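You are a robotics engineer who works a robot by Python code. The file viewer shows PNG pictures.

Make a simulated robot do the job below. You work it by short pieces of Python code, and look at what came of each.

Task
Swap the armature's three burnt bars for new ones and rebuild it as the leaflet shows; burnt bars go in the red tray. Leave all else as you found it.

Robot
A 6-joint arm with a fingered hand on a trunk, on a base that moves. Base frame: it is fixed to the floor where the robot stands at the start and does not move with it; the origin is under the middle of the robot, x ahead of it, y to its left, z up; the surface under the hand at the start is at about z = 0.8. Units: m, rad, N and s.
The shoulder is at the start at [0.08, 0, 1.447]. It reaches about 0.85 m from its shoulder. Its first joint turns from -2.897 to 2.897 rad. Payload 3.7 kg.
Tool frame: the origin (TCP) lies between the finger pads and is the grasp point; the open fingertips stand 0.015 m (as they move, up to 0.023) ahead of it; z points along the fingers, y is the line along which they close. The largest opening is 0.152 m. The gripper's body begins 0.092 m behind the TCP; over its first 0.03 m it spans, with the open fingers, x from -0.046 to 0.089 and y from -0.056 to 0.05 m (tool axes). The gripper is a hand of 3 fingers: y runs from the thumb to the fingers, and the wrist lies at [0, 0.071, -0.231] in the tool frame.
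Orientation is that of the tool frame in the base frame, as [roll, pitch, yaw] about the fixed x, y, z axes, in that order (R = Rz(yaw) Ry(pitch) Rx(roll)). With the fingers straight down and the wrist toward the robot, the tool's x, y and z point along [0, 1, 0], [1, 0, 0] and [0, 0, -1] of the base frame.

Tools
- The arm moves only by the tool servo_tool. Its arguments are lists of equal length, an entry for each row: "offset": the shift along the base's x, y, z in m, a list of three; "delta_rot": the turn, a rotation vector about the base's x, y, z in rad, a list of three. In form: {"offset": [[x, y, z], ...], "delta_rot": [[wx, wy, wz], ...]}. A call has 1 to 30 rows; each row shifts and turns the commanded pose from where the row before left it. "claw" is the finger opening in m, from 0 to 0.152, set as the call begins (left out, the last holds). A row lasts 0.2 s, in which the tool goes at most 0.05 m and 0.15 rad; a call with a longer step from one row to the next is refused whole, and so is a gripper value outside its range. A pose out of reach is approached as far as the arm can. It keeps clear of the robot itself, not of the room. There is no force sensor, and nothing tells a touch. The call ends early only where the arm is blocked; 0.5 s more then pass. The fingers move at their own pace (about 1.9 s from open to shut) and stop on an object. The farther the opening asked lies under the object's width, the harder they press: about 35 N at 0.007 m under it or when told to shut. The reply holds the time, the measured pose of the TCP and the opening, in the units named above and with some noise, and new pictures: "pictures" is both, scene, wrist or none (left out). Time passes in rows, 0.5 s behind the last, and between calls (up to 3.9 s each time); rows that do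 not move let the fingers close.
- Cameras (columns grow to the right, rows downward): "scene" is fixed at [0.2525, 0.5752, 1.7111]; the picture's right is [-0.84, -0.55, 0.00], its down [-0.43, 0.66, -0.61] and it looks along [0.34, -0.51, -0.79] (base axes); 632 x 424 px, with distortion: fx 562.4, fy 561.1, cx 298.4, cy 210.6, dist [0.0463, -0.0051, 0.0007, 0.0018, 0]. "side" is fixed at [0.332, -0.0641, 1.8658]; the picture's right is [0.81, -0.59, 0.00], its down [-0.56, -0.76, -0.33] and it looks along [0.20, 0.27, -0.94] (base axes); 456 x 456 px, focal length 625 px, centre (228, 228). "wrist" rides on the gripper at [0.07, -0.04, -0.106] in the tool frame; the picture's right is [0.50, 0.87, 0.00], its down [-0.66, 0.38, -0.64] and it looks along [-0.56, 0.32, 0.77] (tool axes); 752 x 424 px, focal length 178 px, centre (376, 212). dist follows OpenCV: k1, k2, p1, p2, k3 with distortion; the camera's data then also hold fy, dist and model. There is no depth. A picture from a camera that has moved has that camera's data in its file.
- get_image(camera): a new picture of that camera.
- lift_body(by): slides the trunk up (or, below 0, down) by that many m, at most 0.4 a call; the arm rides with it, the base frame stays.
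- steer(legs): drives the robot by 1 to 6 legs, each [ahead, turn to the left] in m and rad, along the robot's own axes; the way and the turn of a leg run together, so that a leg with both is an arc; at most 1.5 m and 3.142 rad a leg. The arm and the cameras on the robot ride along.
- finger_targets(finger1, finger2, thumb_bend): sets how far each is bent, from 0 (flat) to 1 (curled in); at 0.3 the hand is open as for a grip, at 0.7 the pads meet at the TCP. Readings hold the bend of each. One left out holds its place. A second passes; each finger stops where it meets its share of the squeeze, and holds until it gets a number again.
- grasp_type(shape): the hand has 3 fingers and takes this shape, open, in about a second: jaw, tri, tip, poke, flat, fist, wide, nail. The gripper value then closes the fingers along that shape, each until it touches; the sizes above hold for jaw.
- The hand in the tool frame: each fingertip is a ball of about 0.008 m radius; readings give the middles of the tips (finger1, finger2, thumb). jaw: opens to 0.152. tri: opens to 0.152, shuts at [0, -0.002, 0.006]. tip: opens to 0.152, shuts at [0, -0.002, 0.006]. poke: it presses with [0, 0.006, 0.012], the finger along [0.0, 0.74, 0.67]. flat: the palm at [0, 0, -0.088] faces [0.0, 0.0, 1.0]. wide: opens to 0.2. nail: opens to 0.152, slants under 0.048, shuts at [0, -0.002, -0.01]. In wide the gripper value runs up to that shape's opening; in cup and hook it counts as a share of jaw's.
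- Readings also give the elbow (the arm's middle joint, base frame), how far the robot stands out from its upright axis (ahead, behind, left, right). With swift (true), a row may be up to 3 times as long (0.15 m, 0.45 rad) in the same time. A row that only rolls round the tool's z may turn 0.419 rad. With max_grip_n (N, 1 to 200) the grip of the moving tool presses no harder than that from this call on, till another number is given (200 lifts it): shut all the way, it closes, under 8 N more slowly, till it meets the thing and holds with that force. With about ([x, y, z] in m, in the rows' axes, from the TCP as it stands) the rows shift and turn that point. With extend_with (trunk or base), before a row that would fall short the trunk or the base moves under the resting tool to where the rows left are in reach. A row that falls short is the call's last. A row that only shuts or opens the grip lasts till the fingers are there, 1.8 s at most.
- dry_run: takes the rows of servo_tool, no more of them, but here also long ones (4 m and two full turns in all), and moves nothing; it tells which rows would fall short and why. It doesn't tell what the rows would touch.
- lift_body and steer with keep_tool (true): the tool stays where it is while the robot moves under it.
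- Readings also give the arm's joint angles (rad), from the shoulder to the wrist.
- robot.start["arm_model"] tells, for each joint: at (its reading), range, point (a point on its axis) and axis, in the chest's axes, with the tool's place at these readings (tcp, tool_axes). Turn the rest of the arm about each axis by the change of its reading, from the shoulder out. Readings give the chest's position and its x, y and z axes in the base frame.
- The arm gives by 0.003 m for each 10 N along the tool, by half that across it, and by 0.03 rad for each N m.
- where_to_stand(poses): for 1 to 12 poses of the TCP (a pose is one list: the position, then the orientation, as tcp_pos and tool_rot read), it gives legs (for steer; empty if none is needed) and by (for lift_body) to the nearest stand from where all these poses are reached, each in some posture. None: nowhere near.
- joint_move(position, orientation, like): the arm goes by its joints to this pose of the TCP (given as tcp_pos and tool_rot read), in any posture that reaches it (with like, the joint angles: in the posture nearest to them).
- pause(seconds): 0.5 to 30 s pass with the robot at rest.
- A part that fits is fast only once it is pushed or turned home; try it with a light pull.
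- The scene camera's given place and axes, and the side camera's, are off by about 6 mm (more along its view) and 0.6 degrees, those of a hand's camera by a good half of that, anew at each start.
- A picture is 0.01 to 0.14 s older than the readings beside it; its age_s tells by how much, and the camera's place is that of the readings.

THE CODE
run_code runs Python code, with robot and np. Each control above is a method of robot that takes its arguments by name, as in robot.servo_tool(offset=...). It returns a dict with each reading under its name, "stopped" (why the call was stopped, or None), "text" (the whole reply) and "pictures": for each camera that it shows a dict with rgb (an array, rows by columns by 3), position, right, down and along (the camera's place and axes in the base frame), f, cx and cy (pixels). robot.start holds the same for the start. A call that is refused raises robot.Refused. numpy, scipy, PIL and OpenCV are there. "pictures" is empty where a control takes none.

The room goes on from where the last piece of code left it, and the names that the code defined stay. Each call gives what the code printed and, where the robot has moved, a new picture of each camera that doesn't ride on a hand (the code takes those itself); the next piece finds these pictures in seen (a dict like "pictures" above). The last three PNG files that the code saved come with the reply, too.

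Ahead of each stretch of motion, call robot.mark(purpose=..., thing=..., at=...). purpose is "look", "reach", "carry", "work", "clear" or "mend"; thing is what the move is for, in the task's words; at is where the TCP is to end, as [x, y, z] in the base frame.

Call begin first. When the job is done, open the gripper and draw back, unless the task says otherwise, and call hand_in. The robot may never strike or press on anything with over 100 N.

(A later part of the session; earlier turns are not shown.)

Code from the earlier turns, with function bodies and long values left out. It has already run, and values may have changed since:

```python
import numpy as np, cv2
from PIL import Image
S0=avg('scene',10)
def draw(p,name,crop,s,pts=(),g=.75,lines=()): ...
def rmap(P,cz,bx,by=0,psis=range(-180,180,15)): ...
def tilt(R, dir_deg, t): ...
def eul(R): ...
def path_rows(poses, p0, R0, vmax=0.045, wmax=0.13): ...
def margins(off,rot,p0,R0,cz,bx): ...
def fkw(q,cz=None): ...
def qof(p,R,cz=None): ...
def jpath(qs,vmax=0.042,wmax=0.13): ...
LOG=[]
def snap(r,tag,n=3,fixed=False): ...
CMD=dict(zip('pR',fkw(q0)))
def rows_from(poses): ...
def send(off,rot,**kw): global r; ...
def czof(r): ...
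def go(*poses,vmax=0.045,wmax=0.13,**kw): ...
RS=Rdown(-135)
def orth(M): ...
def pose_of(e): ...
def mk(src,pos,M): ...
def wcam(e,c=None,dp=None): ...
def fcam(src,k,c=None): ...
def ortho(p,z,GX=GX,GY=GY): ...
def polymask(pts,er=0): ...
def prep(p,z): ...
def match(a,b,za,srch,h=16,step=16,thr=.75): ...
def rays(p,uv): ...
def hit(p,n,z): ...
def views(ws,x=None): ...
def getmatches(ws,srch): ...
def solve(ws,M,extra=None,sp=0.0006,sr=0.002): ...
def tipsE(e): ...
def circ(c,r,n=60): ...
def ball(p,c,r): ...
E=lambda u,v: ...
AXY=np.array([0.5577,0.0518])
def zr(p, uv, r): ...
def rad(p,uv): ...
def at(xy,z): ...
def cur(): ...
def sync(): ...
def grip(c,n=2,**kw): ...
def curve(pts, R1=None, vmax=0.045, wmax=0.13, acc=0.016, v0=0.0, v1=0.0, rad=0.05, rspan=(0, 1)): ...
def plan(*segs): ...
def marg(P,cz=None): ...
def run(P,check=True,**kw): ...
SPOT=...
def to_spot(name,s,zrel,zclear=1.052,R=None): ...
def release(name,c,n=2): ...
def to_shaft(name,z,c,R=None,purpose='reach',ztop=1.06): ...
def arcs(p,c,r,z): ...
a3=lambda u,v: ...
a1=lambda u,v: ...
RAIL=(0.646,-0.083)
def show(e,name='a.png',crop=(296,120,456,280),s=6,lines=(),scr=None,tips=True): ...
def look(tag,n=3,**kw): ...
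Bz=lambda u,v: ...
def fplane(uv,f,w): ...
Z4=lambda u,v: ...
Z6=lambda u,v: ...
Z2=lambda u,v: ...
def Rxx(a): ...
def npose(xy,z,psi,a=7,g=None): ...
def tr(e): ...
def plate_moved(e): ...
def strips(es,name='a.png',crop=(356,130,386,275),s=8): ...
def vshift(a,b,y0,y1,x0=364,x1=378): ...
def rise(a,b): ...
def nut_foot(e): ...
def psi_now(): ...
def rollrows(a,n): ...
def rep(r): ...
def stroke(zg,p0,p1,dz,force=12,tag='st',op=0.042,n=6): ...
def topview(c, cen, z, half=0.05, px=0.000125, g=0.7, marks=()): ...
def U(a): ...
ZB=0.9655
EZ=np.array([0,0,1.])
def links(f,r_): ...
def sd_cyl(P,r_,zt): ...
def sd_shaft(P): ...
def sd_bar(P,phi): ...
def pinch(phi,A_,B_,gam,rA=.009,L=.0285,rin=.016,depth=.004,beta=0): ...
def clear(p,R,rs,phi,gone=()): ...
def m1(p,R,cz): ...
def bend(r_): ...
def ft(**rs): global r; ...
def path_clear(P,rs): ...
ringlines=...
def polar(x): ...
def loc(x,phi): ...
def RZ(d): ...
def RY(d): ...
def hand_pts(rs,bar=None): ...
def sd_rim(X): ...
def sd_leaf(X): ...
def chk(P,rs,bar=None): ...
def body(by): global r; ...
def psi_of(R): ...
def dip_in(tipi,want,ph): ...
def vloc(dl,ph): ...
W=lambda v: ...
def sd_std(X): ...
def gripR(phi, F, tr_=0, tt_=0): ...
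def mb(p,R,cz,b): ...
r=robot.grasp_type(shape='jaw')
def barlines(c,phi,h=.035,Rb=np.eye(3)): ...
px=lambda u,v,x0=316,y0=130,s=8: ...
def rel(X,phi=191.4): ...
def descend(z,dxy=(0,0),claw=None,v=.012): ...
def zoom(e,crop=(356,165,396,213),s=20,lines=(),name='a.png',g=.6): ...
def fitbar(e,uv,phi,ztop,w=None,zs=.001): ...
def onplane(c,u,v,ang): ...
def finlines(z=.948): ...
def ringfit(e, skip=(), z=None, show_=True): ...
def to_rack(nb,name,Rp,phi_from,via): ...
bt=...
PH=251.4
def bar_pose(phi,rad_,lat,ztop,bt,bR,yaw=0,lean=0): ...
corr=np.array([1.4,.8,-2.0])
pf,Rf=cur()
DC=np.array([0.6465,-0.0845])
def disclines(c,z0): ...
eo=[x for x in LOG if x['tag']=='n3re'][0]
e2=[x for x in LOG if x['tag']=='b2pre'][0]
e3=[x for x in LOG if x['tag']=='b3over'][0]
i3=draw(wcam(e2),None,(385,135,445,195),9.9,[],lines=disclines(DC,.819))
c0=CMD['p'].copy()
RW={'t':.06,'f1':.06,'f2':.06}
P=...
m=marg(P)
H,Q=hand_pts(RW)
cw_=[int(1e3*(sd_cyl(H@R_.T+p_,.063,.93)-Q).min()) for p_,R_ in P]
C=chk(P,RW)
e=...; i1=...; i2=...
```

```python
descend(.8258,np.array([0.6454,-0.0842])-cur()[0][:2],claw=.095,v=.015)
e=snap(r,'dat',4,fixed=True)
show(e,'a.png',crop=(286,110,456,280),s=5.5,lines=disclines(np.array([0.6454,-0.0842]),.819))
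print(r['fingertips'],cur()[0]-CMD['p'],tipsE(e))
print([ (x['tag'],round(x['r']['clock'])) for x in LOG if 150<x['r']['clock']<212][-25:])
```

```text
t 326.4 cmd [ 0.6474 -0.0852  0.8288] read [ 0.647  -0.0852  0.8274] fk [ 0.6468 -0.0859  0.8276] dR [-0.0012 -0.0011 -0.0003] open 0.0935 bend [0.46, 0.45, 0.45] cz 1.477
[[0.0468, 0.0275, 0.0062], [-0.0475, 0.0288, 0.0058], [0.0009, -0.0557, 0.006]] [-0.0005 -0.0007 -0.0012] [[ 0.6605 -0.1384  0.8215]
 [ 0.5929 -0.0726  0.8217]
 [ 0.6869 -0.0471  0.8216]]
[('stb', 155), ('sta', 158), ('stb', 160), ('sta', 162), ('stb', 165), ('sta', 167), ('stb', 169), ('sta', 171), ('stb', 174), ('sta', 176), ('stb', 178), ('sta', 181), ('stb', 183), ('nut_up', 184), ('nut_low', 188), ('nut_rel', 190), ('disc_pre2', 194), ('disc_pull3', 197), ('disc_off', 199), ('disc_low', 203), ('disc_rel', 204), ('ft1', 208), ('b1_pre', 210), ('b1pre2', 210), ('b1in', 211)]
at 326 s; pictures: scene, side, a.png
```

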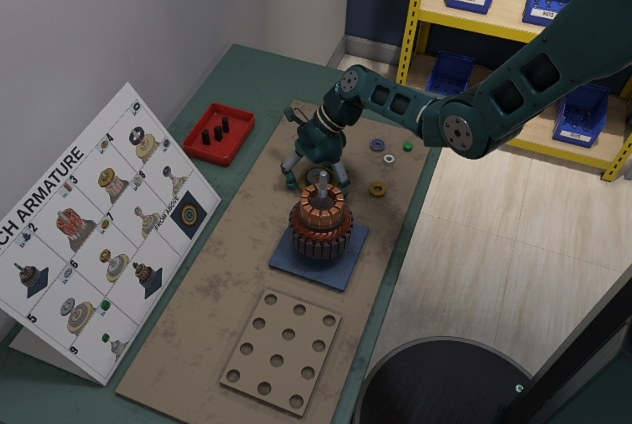

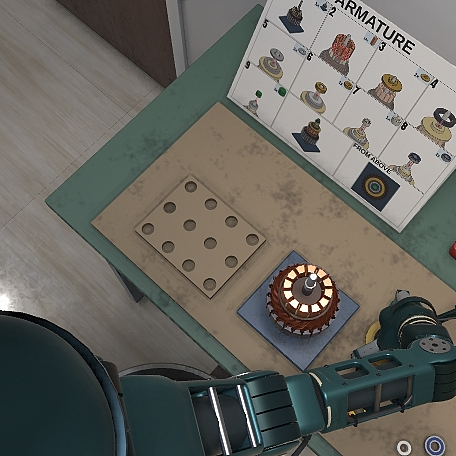

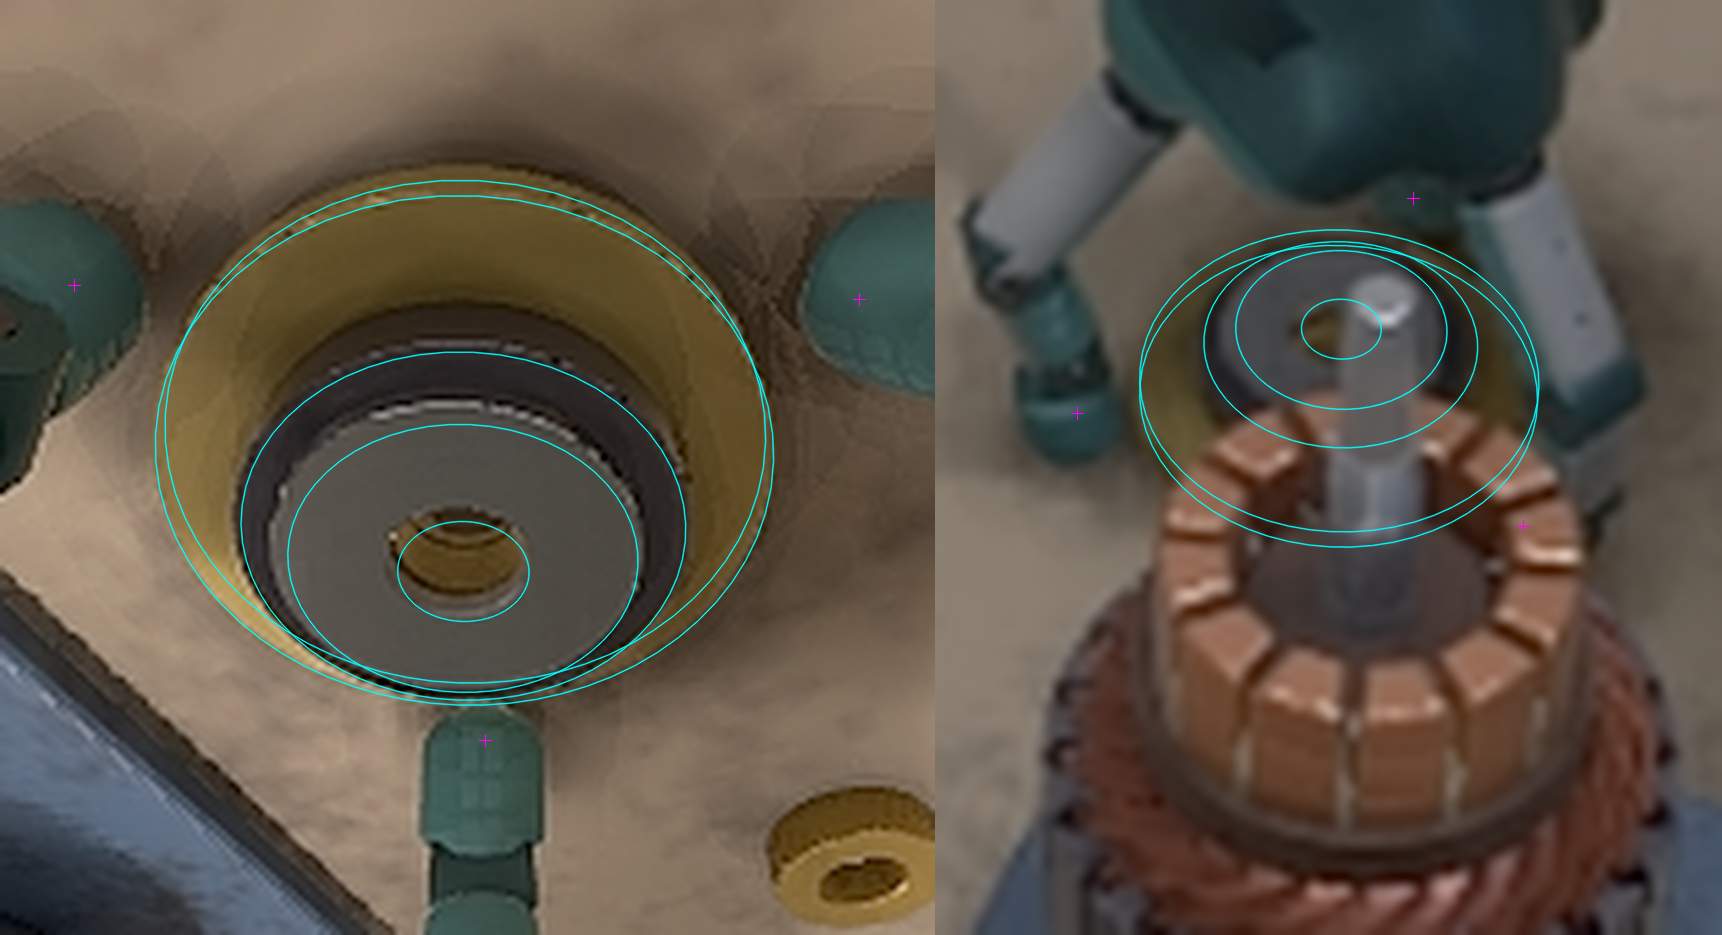

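```python
grip(0.0,2,max_grip_n=14);print(r['fingertips'])
robot.mark(purpose='carry',thing='brass disc with dark ring and washer',at=[float(AXY[0]),float(AXY[1]),.972])
send([[0,0,.003],[0,0,.006],[0,0,.008],[0,0,.006]],[[0,0,0]]*4)
e=snap(r,'dheld',5,fixed=True);print(r['fingertips'])
eo=[x for x in LOG if x['tag']=='disc_off'][0];print(eo['r']['fingertips'],pose_of(eo)[0])
Image.fromarray(np.hstack([draw(wcam(x),None,(296,125,446,255),6,tipsE(x),g=.6) for x in(eo,e)])).save('a.png')
_=draw(fcam(e['s'],'s'),'b.png',(280,140,360,215),11,[],g=.6)
```

```text
t 327.9 cmd [ 0.6474 -0.0852  0.8288] read [ 0.6465 -0.0849  0.8272] fk [ 0.6462 -0.0852  0.8272] dR [-0.003  -0.0005  0.0022] open 0.0767 bend [0.5, 0.5, 0.5] cz 1.477
[[0.0397, 0.0224, 0.0058], [-0.0407, 0.0232, 0.0057], [0.0006, -0.0455, 0.0057]]
t 329.2 cmd [ 0.6474 -0.0852  0.8518] read [ 0.6465 -0.0853  0.8496] fk [ 0.6455 -0.0855  0.8494] dR [-0.0011  0.001   0.0013] open 0.0766 bend [0.5, 0.5, 0.5] cz 1.477
[[0.0397, 0.0224, 0.0058], [-0.0407, 0.0232, 0.0057], [0.0006, -0.0455, 0.0057]]
[[0.0396, 0.0227, 0.006], [-0.0411, 0.0232, 0.0059], [0.0001, -0.0473, 0.0059]] [0.558  0.0517 1.0575]
at 329 s; pictures: scene, side, a.png, b.png
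```

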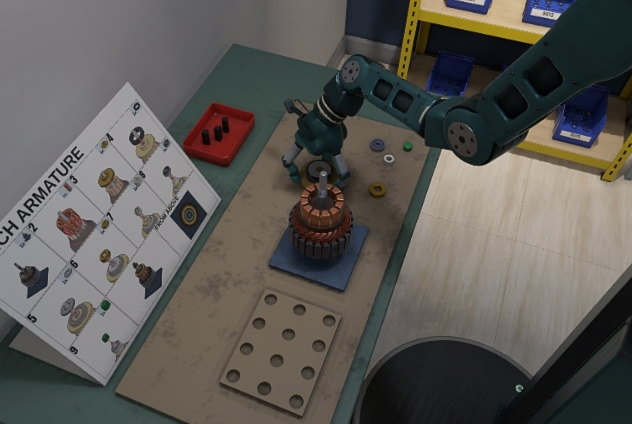

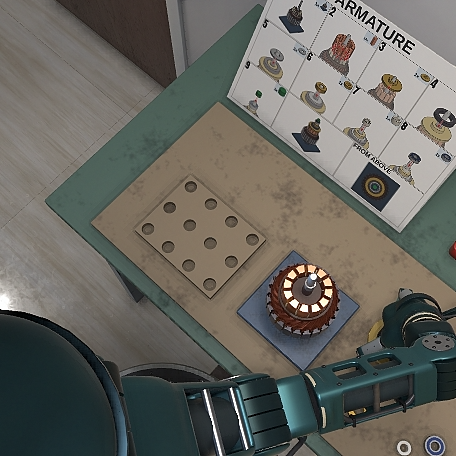

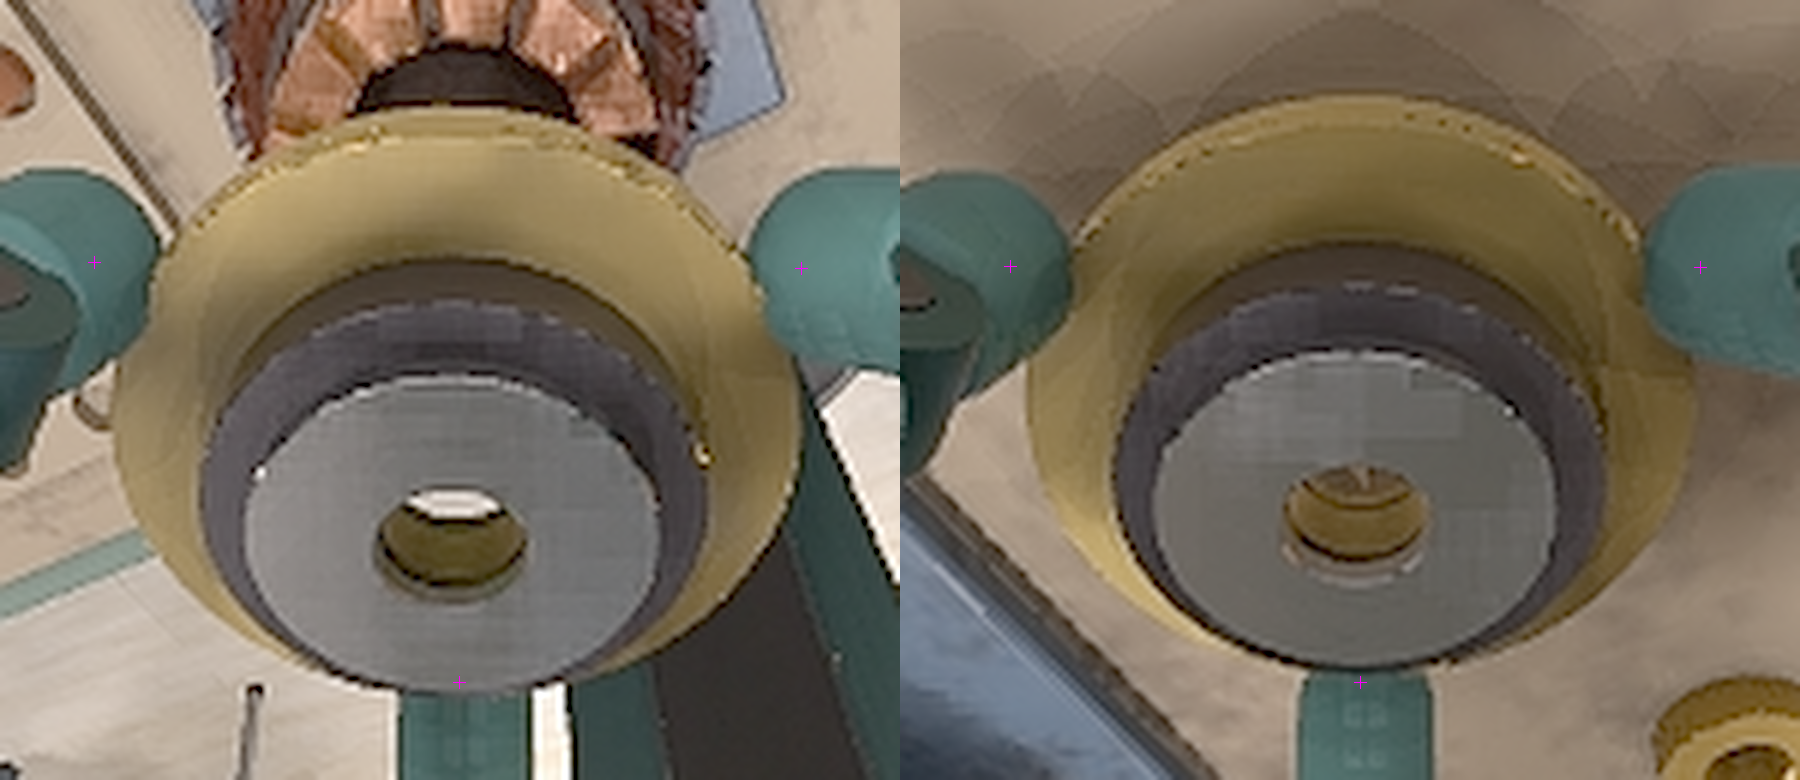

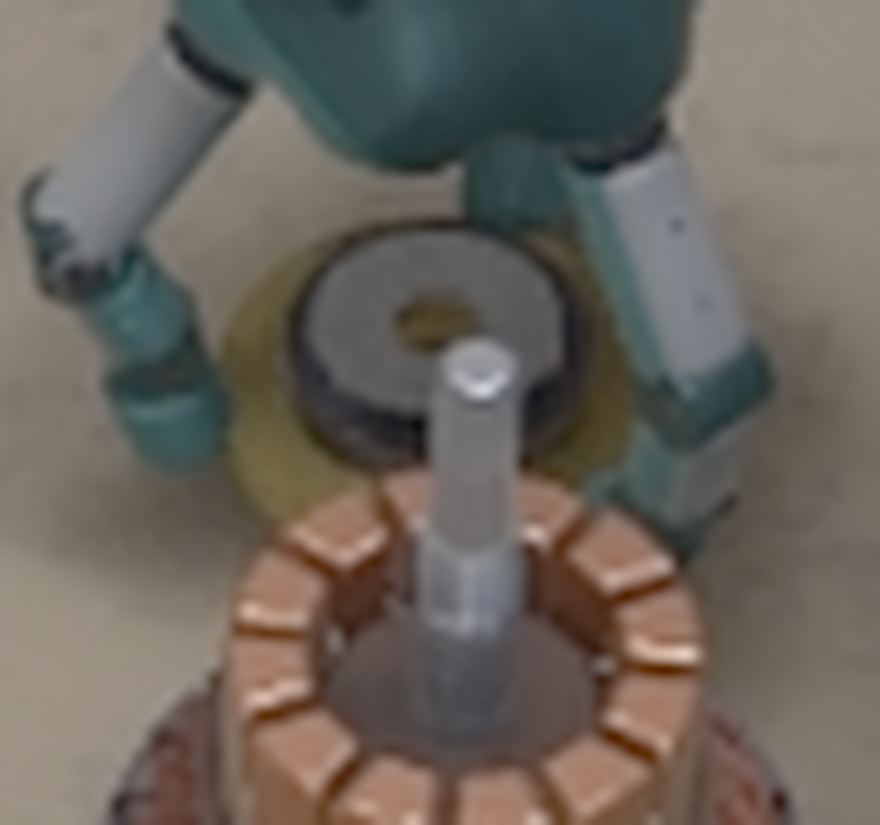

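```python
c0=CMD['p'].copy();RD={'t':.046,'f1':.046,'f2':.046}
P=plan(dict(pts=[at(c0+[0,0,0],1.0),(0.60,-0.02,1.072),at(AXY,1.074),at(AXY,1.060)],rad=.05,acc=.009,vmax=.04))
def disc_clear(P):
    o=[]
    for p_,R_ in P:
        X=np.vstack([circ(p_-EZ*.016,rr) for rr in(.002,.012,.022,.032,.042)]);o.append(int(1e3*min(sd_shaft(X).min(),sd_cyl(X,.037,ZB).min(),sd_cyl(X,.065,.93).min())))
    return o
m=marg(P);C=chk(P,RD);dc=disc_clear(P);print(len(P),m,C[:2],dc)
if min(m)>.05 and C[:2].min()>=8 and min(dc)>=8:
    run(P)
    e=snap(r,'dover',5,fixed=True);print(r['fingertips'])
    Image.fromarray(np.hstack([draw(wcam(x),None,(306,100,436,250),6,tipsE(x),g=.6,lines=ringlines(ZB)+[circ(at(AXY,1.031),.005)]) for x in(eo,e)])).save('a.png')
```

```text
13 [0.81, 0.77, 0.69, 0.6, 0.48, 0.37, 0.28, 0.21, 0.18, 0.18, 0.2, 0.23, 0.25] [[104 104 105 105 105  98  84  61  43  37  40  41  38]
 [ 76  76  76  76  84  82  79  83  91  94  93  86  81]] [56, 56, 56, 56, 58, 70, 70, 51, 28, 26, 25, 18, 13]
t 332.2 cmd [0.5577 0.0518 1.06  ] read [0.5577 0.0523 1.0584] fk [0.5559 0.0526 1.0577] dR [-0.0011  0.0016  0.0014] open 0.0761 bend [0.5, 0.5, 0.5] cz 1.477
[[0.0397, 0.0224, 0.0058], [-0.0407, 0.0232, 0.0057], [0.0006, -0.0455, 0.0057]]
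at 332 s; pictures: scene, side, a.png
```

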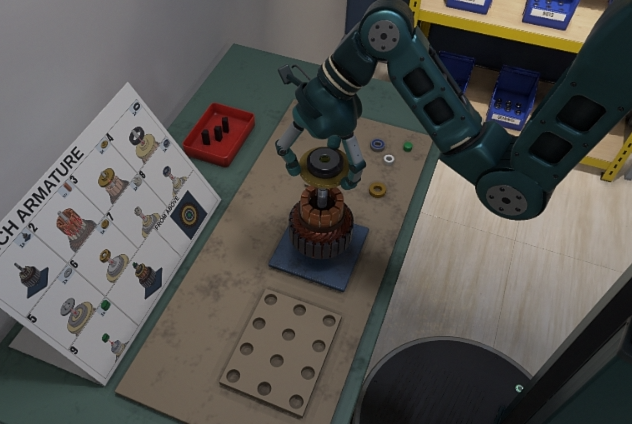

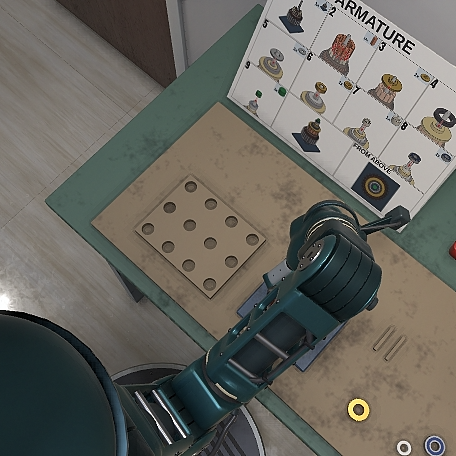

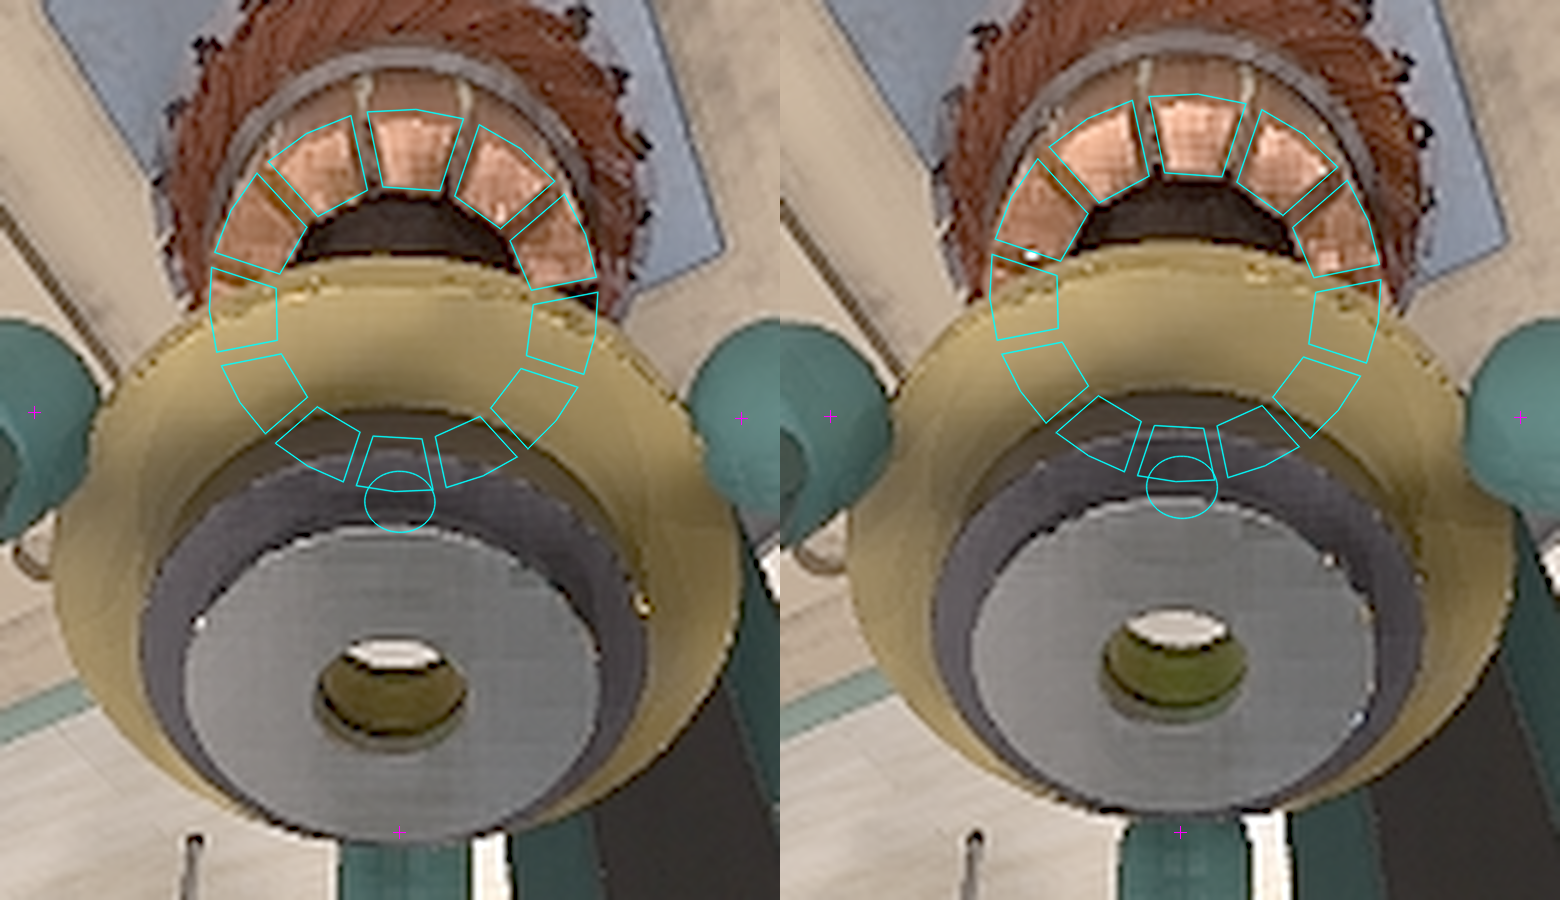

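```python
for t in ('disc_pre2','disc_pull3','disc_off'):
    x=[y for y in LOG if y['tag']==t][0];print(t,pose_of(x)[0],x['r']['tcp_pos'],x['r']['fingertips'])
def cen_tips(rr):
    T=np.array(rr['fingertips'])[:,:2];A_=np.c_[2*T,np.ones(3)];s=np.linalg.solve(A_,(T**2).sum(1));return np.r_[s[:2],0]
x=[y for y in LOG if y['tag']=='disc_pull3'][0];p0,R0=pose_of(x);ax_fk=(p0+R0@cen_tips(x['r']))[:2];print('axis in FK frame',ax_fk)
pf,Rf=cur();want=ax_fk-(Rf@cen_tips(r))[:2];print(want,want-pf[:2])
c0=CMD['p'].copy();d=want-pf[:2]
if np.linalg.norm(d)<.004:
    run(plan(dict(pts=[c0+np.r_[d,-.005],c0+np.r_[d,1.016-pf[2]]],vmax=.008,acc=.003,rad=.003)))
    e=snap(r,'dstep',4,fixed=True);print(r['fingertips'],cur()[0]-CMD['p'],cur()[0][:2]-want)
    show(e,'a.png',crop=(306,110,436,250),s=6,lines=[circ(at(AXY,1.031),.005)],scr=(280,130,365,235))
```

```text
disc_pre2 [0.558  0.0503 0.9685] [0.5593, 0.0504, 0.9699] [[0.0511, 0.0294, 0.0066], [-0.0506, 0.0282, 0.007], [-0.0001, -0.0592, 0.0056]]
disc_pull3 [0.5575 0.0517 0.9782] [0.5589, 0.052, 0.9799] [[0.0396, 0.0227, 0.006], [-0.0411, 0.0232, 0.0059], [0.0001, -0.0473, 0.0059]]
disc_off [0.558  0.0517 1.0575] [0.5598, 0.0513, 1.059] [[0.0396, 0.0227, 0.006], [-0.0411, 0.0232, 0.0059], [0.0001, -0.0473, 0.0059]]
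axis in FK frame [0.5573 0.0528]
[0.5582 0.0526] [0.0022 0.    ]
t 334.3 cmd [0.5599 0.0518 1.0183] read [0.5589 0.0524 1.0152] fk [0.5584 0.0525 1.0158] dR [-0.0004  0.0004  0.0017] open 0.0761 bend [0.5, 0.5, 0.5] cz 1.477
[[0.0397, 0.0224, 0.0058], [-0.0407, 0.0232, 0.0057], [0.0006, -0.0455, 0.0057]] [-0.0015  0.0007 -0.0025] [ 0.0003 -0.0001]
at 334 s; pictures: scene, side, a.png
```

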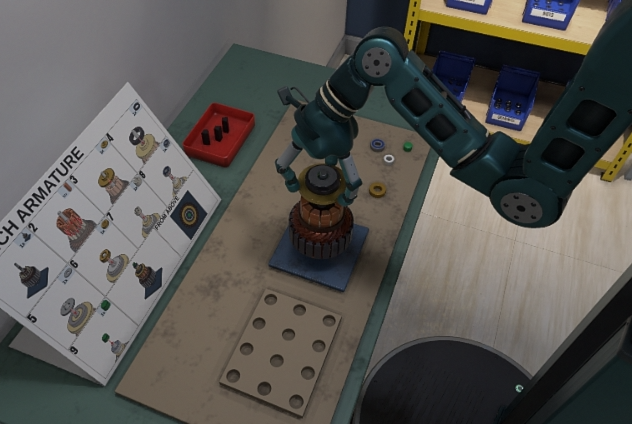

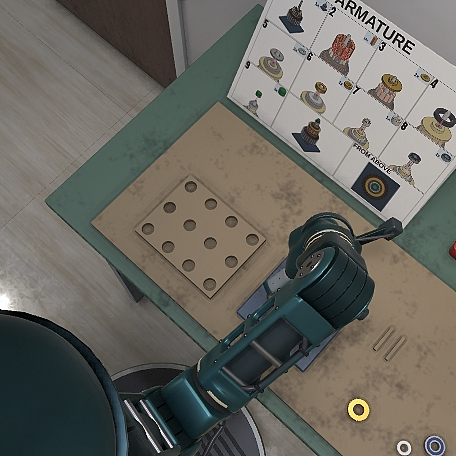

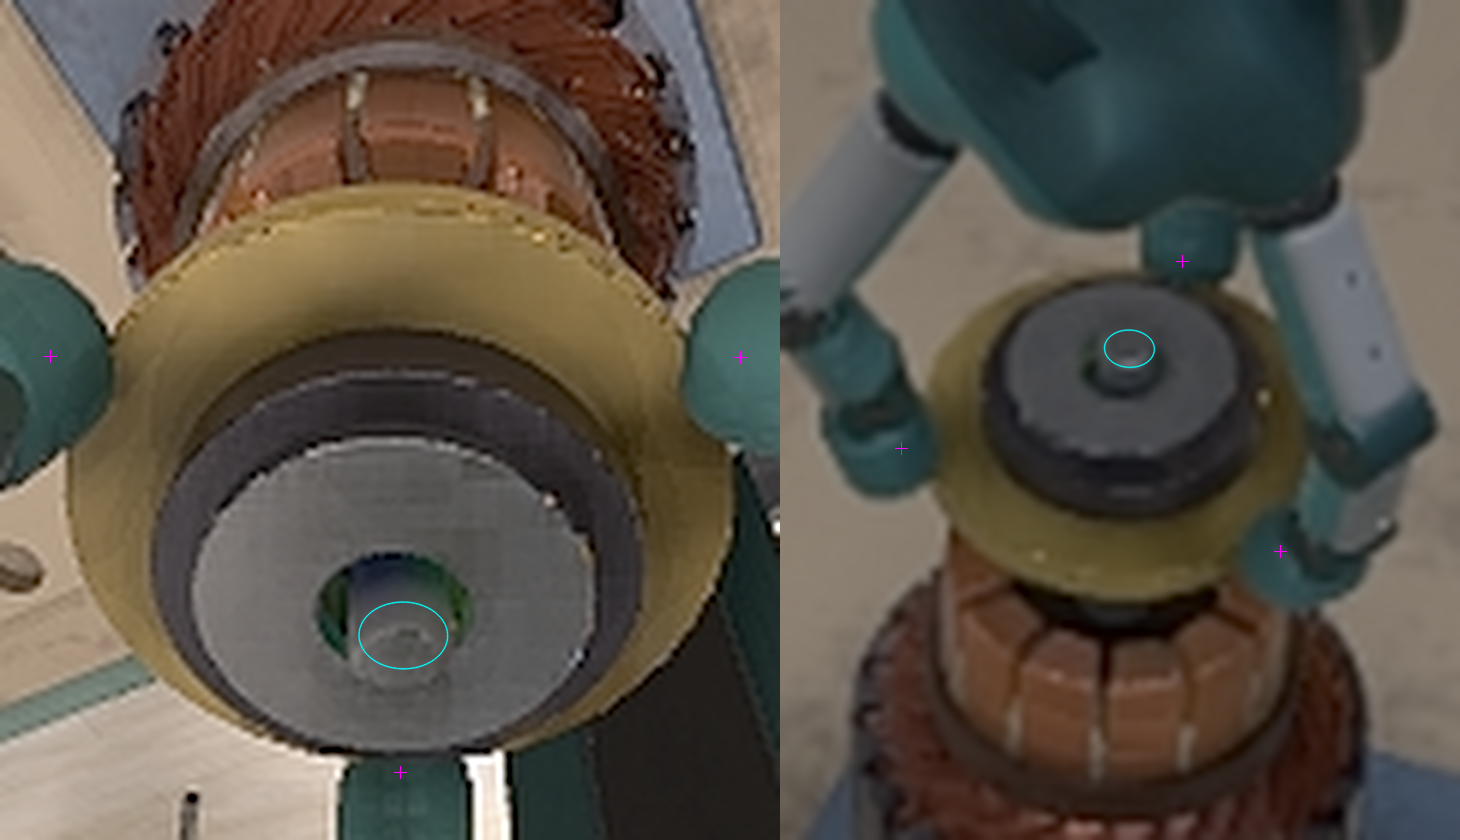

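```python
descend(.992,v=.005);print(cur()[0]-CMD['p'],r['fingertips'])
lag=cur()[0][2]-CMD['p'][2]
e=snap(r,'dstep2',3,fixed=True)
if lag<0.0005 and max(abs(np.array(r['fingertips'])[:,2]-.0058))<.0015:
    descend(.9775,v=.005);print(cur()[0]-CMD['p'],r['fingertips'])
    e=snap(r,'dlow',4,fixed=True)
show(e,'a.png',crop=(306,110,436,290),s=5,scr=(280,140,365,245))
```

```text
t 336.0 cmd [0.5599 0.0518 0.9945] read [0.5602 0.0521 0.9924] fk [0.5577 0.0518 0.9914] dR [-0.0012  0.0034  0.0018] open 0.0759 bend [0.5, 0.5, 0.5] cz 1.477
[-0.0022 -0.     -0.0031] [[0.0397, 0.0224, 0.0058], [-0.0407, 0.0232, 0.0057], [0.0006, -0.0455, 0.0057]]
t 337.3 cmd [0.5599 0.0518 0.9806] read [0.5597 0.0535 0.9781] fk [0.558  0.0526 0.9778] dR [-0.0002  0.0002  0.0018] open 0.0759 bend [0.5, 0.5, 0.5] cz 1.477
[-0.0019  0.0008 -0.0028] [[0.0397, 0.0224, 0.0058], [-0.0407, 0.0232, 0.0057], [0.0006, -0.0455, 0.0057]]
at 337 s; pictures: scene, side, a.png
```

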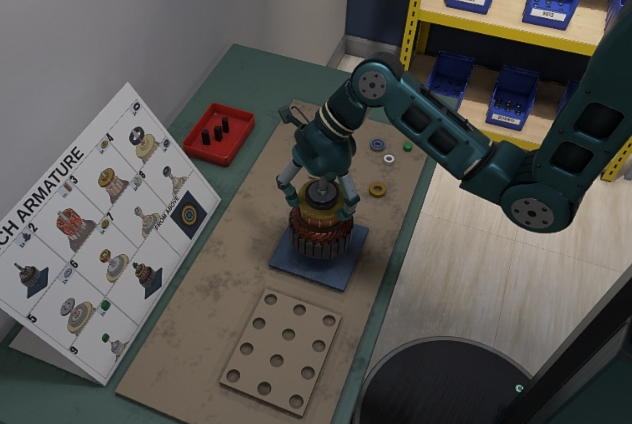

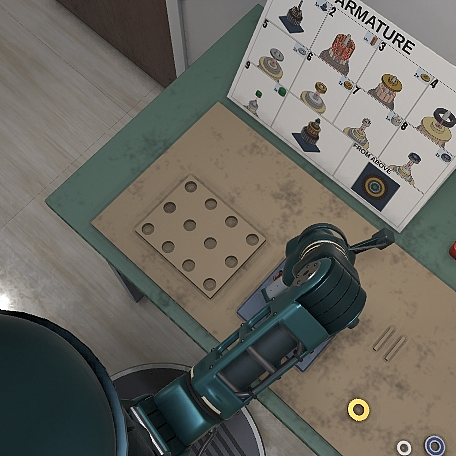

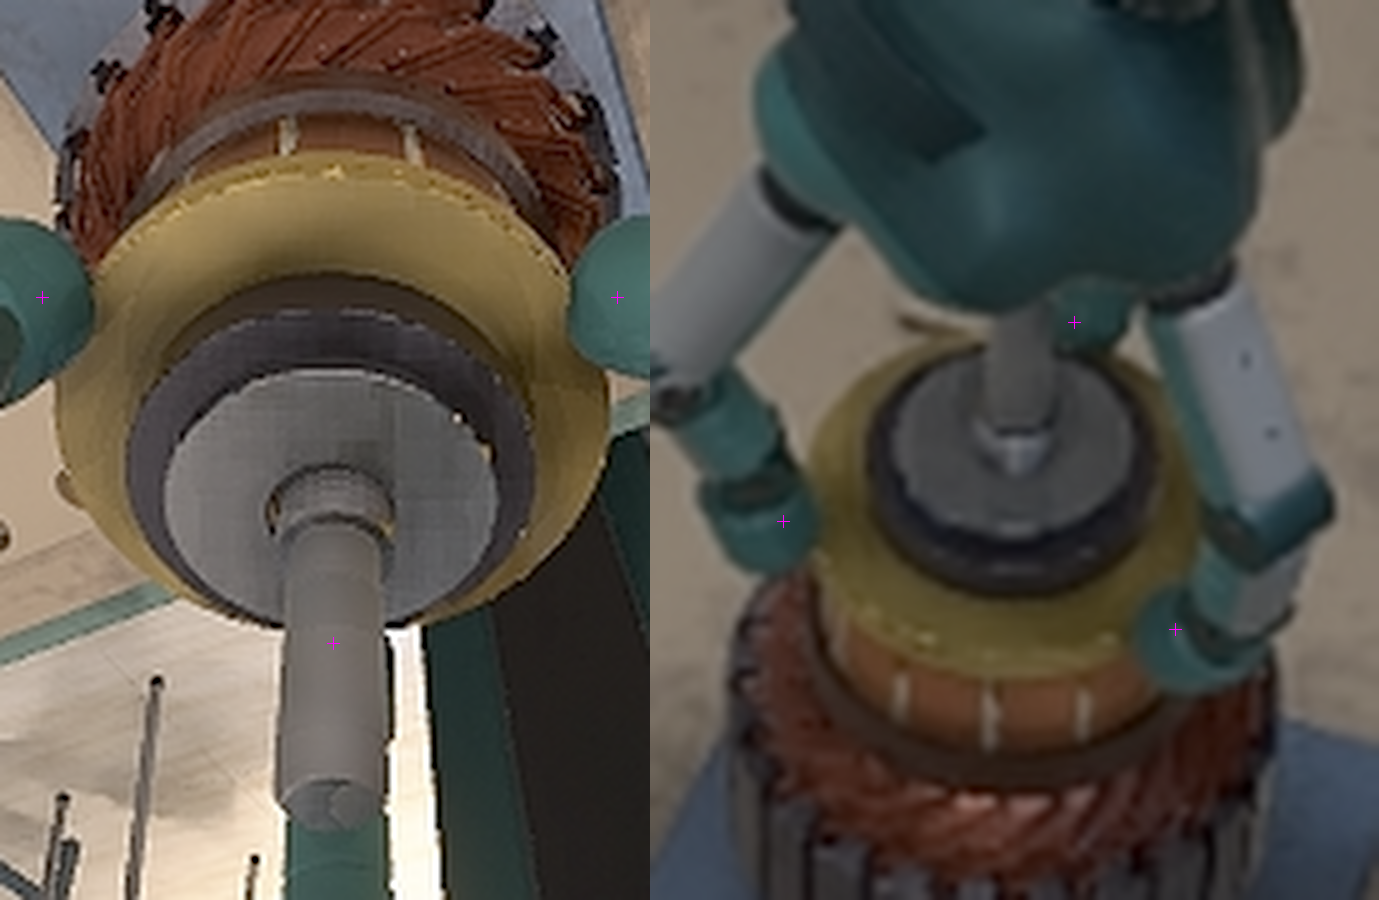

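```python
robot.mark(purpose='work',thing='brass disc, pressed home over the bars',at=[float(AXY[0]),float(AXY[1]),.9715])
descend(.969,v=.003);print(cur()[0]-CMD['p'],r['fingertips'])
e=snap(r,'dseat',5,fixed=True)
x=[y for y in LOG if y['tag']=='disc_pre2'][0]
Image.fromarray(np.hstack([draw(fcam(y['s'],'s'),None,(288,172,358,242),12,[],g=.55,lines=[circ(at(AXY,.970),.0413),circ(at(AXY,.9855),.0228)]) for y in(x,e)])).save('a.png')
Image.fromarray(np.hstack([draw(wcam(y),None,(306,115,436,265),6,[],g=.6,lines=[circ(at(AXY,.970),.0413),circ(at(AXY,.9855),.0228)]) for y in(x,e)])).save('b.png')
```

```text
t 338.6 cmd [0.5599 0.0518 0.9718] read [0.5594 0.051  0.9743] fk [0.5589 0.0521 0.9733] dR [ 0.0027 -0.0049  0.0002] open 0.0759 bend [0.51, 0.5, 0.5] cz 1.477
[-0.001   0.0003  0.0015] [[0.0392, 0.0227, 0.0058], [-0.0407, 0.0232, 0.0057], [0.0006, -0.0455, 0.0057]]
at 339 s; pictures: scene, side, a.png, b.png
```

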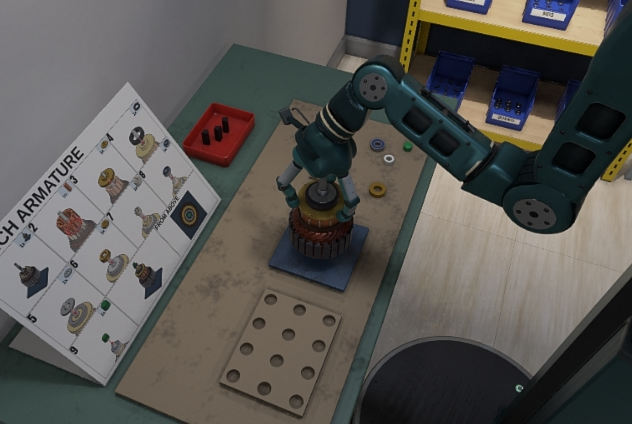

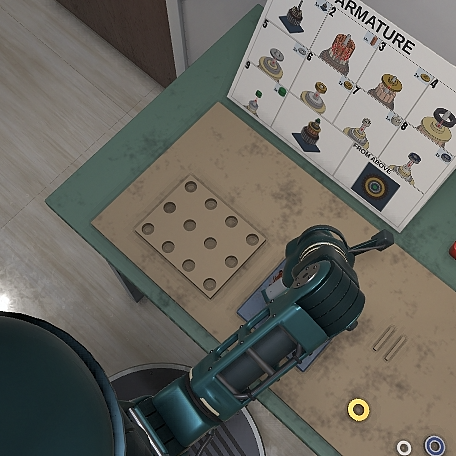

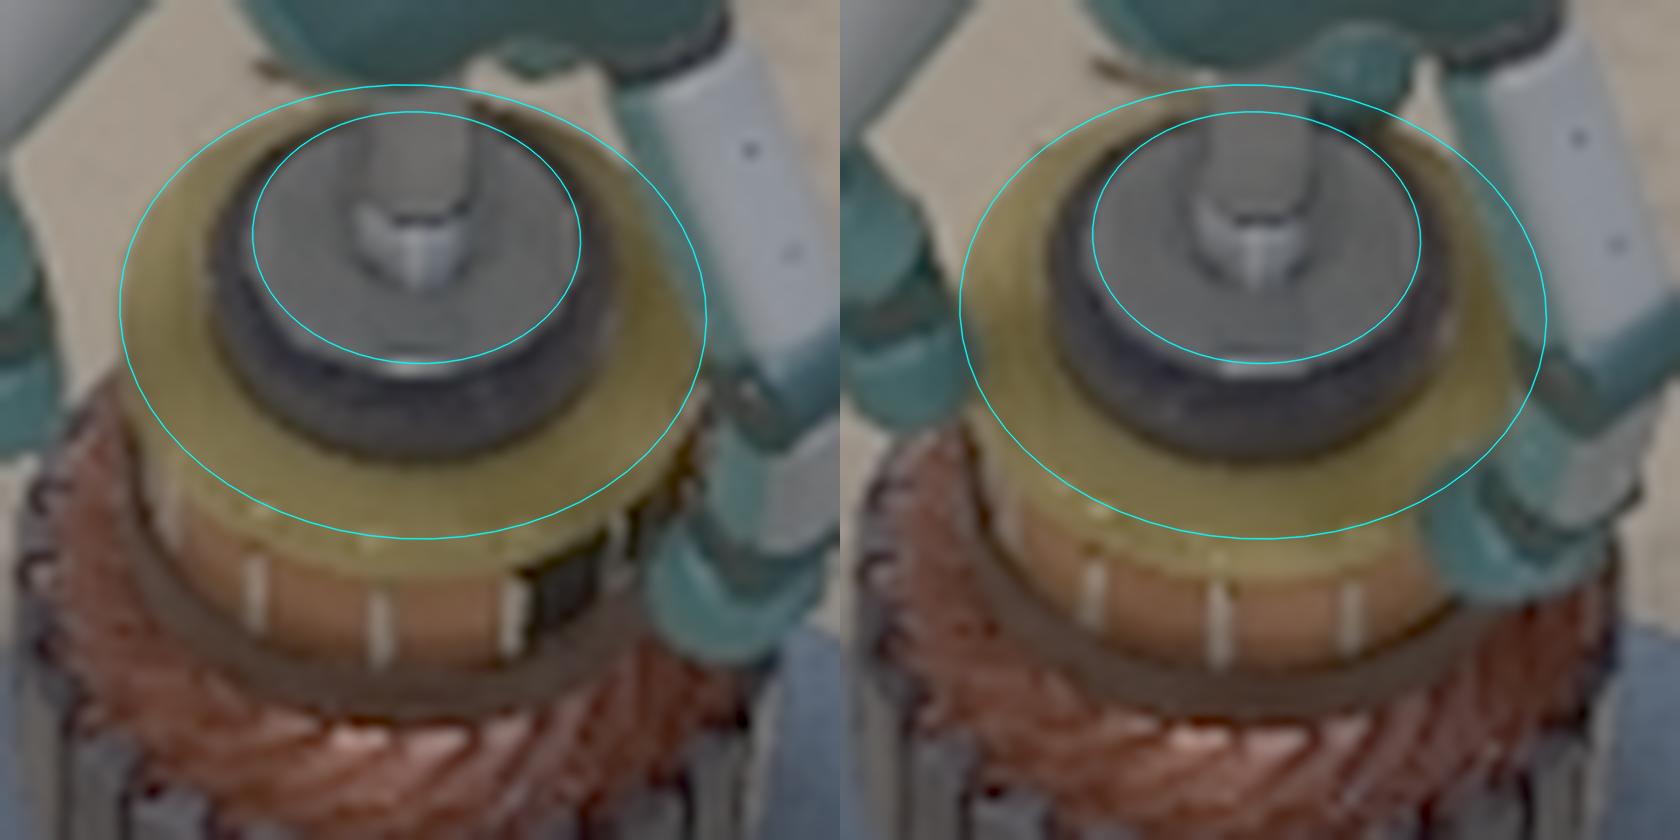

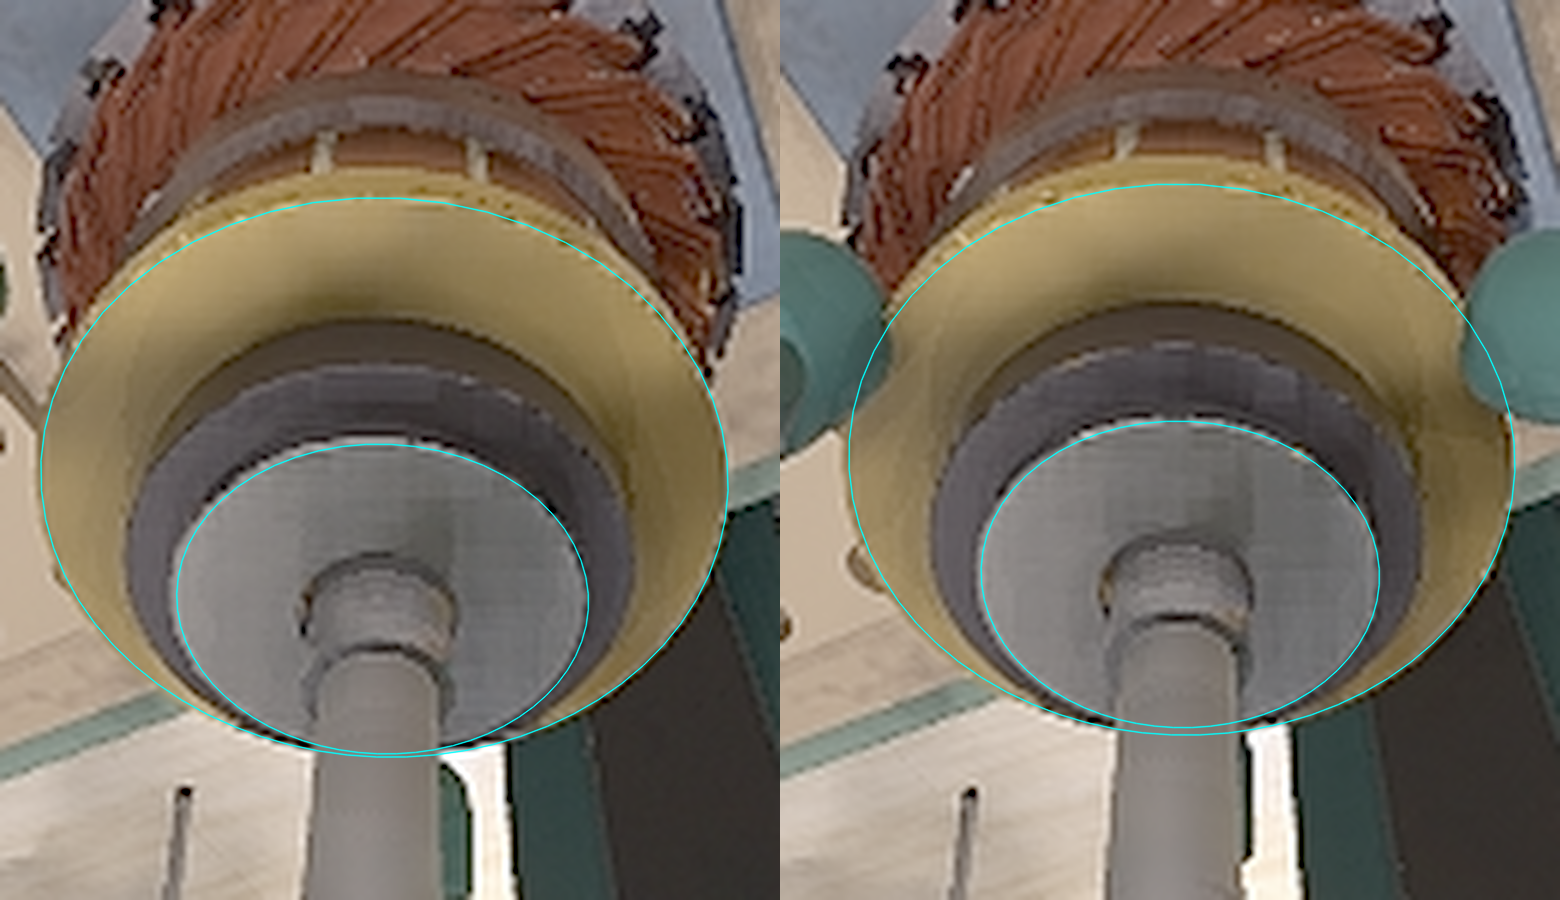

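```python
robot.mark(purpose='clear',thing='brass disc',at=[float(v) for v in CMD['p']+[0,-.02,.03]])
r=robot.grasp_type(shape='nail');rep(r)
for t in ('nut_up','nut_low','nut_rel'):
    x=[y for y in LOG if y['tag']==t][0];p_,R_=pose_of(x);print(t,p_,round(psi_of(R_)),x['r']['fingertips'])
for x in [y for y in LOG if y['tag'] in('sta','stb')]:
    p_,R_=pose_of(x);print(x['tag'],np.round(p_,4),round(psi_of(R_)),x['r']['opening'],round(nut_foot(x),4),np.round((p_+R_@cen_tips(x['r']))[:2],4))
```

```text
t 339.5 cmd [0.5599 0.0518 0.9718] read [0.5599 0.0527 0.9682] fk [0.5584 0.0526 0.9696] dR [0.0002 0.0009 0.0016] open 0.1397 bend [0.32, 0.32, 0.33] cz 1.477
nut_up [0.5584 0.0526 0.9952] -98 [[0.0184, 0.0111, -0.0099], [-0.0184, 0.0116, -0.01], [0.0006, -0.0244, -0.0099]]
nut_low [ 0.5342 -0.1347  0.8101] -135 [[0.0186, 0.0108, -0.0102], [-0.0195, 0.0104, -0.011], [0.0002, -0.0233, -0.0099]]
nut_rel [ 0.534  -0.1353  0.8101] -135 [[0.0254, 0.0134, -0.0096], [-0.0248, 0.014, -0.0104], [-0.0005, -0.0294, -0.0098]]
sta [0.5574 0.0515 0.9818] -161 0.0409 0.9847 [0.5577 0.0518]
stb [0.5572 0.0516 0.9824] -90 0.029 0.9863 [0.5573 0.0522]
sta [0.5582 0.0515 0.9827] -161 0.0411 0.9874 [0.5587 0.0513]
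stb [0.5581 0.051  0.9843] -89 0.0281 0.9872 [0.5573 0.0525]
sta [0.5587 0.0522 0.9831] -161 0.0411 0.9854 [0.5591 0.0522]
stb [0.5574 0.0515 0.9845] -89 0.0288 0.9882 [0.5574 0.0521]
sta [0.5577 0.0514 0.9839] -161 0.0403 0.9893 [0.5571 0.0512]
stb [0.5578 0.0517 0.9851] -89 0.0284 0.9868 [0.5574 0.0531]
sta [0.5578 0.0513 0.9833] -162 0.0413 0.9888 [0.5578 0.0513]
stb [0.558  0.0513 0.9845] -88 0.0285 0.9868 [0.5574 0.053 ]
sta [0.5582 0.0515 0.9834] -162 0.0418 0.9868 [0.5578 0.0515]
stb [0.5578 0.0512 0.9852] -88 0.0299 0.9898 [0.5567 0.0518]
sta [0.5583 0.0507 0.9834] -162 0.0399 0.9872 [0.5577 0.0501]
stb [0.5581 0.0514 0.9852] -88 0.0277 0.9901 [0.5571 0.0525]
sta [0.5584 0.0518 0.9847] -162 0.0414 0.9878 [0.5592 0.052 ]
stb [0.5574 0.0515 0.9863] -88 0.0279 0.9902 [0.5578 0.0522]
sta [0.5586 0.051  0.986 ] -162 0.0409 0.9881 [0.5592 0.0501]
stb [0.5581 0.0517 0.9866] -88 0.0293 0.9886 [0.558  0.0531]
sta [0.5583 0.0519 0.9859] -162 0.041 0.9886 [0.558 0.051]
stb [0.5575 0.052  0.9868] -88 0.0289 0.9886 [0.5566 0.0532]
sta [0.5576 0.0509 0.9849] -162 0.0417 0.9877 [0.5576 0.0515]
stb [0.5572 0.0512 0.9868] -88 0.0285 0.9908 [0.5573 0.0522]
sta [0.5572 0.0517 0.9845] -162 0.0415 0.9888 [0.5573 0.0507]
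stb [0.5574 0.0511 0.9871] -88 0.0286 0.9895 [0.557  0.0524]
sta [0.5577 0.0513 0.9854] -162 0.0407 0.9893 [0.558  0.0518]
stb [0.5582 0.0515 0.9877] -88 0.0284 0.9905 [0.558  0.0528]
sta [0.558  0.0514 0.9858] -162 0.0403 0.9895 [0.5575 0.0509]
stb [0.5576 0.0507 0.9877] -88 0.0291 0.9921 [0.5575 0.0527]
sta [0.5573 0.0513 0.9866] -162 0.04 0.9908 [0.5577 0.0507]
stb [0.5569 0.0514 0.9881] -88 0.0285 0.9915 [0.557  0.0532]
sta [0.5569 0.0523 0.9862] -162 0.0402 0.9905 [0.5565 0.052 ]
stb [0.5569 0.0518 0.9871] -89 0.0285 0.992 [0.557  0.0529]
sta [0.558  0.0519 0.9869] -162 0.0416 0.9909 [0.5575 0.0529]
stb [0.5573 0.0519 0.9881] -89 0.0294 0.992 [0.5574 0.0529]
sta [0.5583 0.0512 0.9869] -162 0.0406 0.9914 [0.558  0.0514]
stb [0.5572 0.0519 0.9894] -88 0.029 0.9918 [0.5578 0.0525]
sta [0.5586 0.0518 0.9874] -162 0.0414 0.9914 [0.5578 0.0515]
stb [0.5579 0.0512 0.9893] -89 0.03 0.9921 [0.5578 0.0522]
sta [0.5572 0.0512 0.9877] -162 0.0408 0.9916 [0.5569 0.0518]
stb [0.5582 0.0516 0.9901] -89 0.0302 0.9944 [0.5571 0.0535]
sta [0.5572 0.0511 0.988 ] -162 0.0414 0.9935 [0.5567 0.0511]
stb [0.557  0.0524 0.9908] -89 0.0287 0.9958 [0.5562 0.0535]
at 340 s; pictures: scene, side
```

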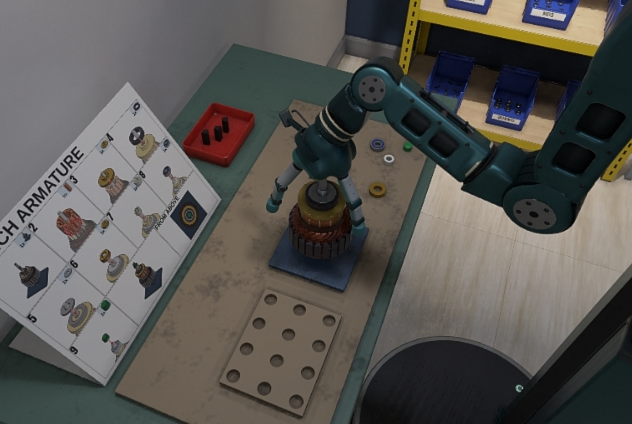

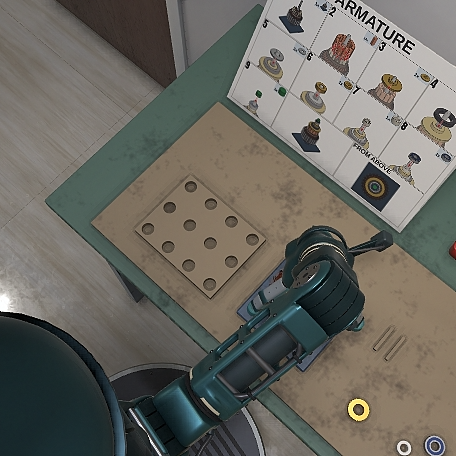

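```python
NUT=np.array([0.5341,-0.135]);c0=CMD['p'].copy();OFFS=np.array([-.0015,.0007,-.0025])
P=plan(dict(pts=[c0+[0,0,.034],(0.572,-0.04,1.005),at(NUT-OFFS[:2],.93),at(NUT-OFFS[:2],.838)],rad=.04,acc=.012))
def chk_closing(P,r0,r1):
    out=[]
    for i,(p_,R_) in enumerate(P):
        o=[]
        for rr in (max(r1,r0-(i+2.5)*.2*.04),max(r1,r0-i*.2*.03)):
            H,Q=hand_pts({'t':rr,'f1':rr,'f2':rr});X=H@R_.T+p_+OFFS
            o.append(min((f-Q).min() for f in(sd_shaft(X),sd_cyl(X,.042,.971),sd_cyl(X,.029,.986),sd_cyl(X,.065,.93))))
        out.append(int(1e3*min(o)))
    return out
m=marg(P);cl=chk_closing(P,.084,.029);print(len(P),m,cl)
if min(m)>.05 and min(cl)>=8:
    robot.mark(purpose='reach',thing='knurled brass nut',at=[float(NUT[0]),float(NUT[1]),.8105])
    run(P,claw=.042)
    e=snap(r,'nutpre',4,fixed=True);print(r['fingertips'],cur()[0][:2]-NUT)
    show(e,'a.png',crop=(326,140,416,230),s=9,lines=[circ(at(NUT,.8135),.0168),circ(at(NUT,.824),.0168),circ(at(NUT,.824),.0083)])
```

```text
11 [0.52, 0.47, 0.4, 0.35, 0.33, 0.34, 0.37, 0.46, 0.55, 0.61, 0.63] [13, 13, 6, 20, 34, 44, 66, 68, 68, 69, 69]
at 340 s; pictures: none, as the robot has not moved
```

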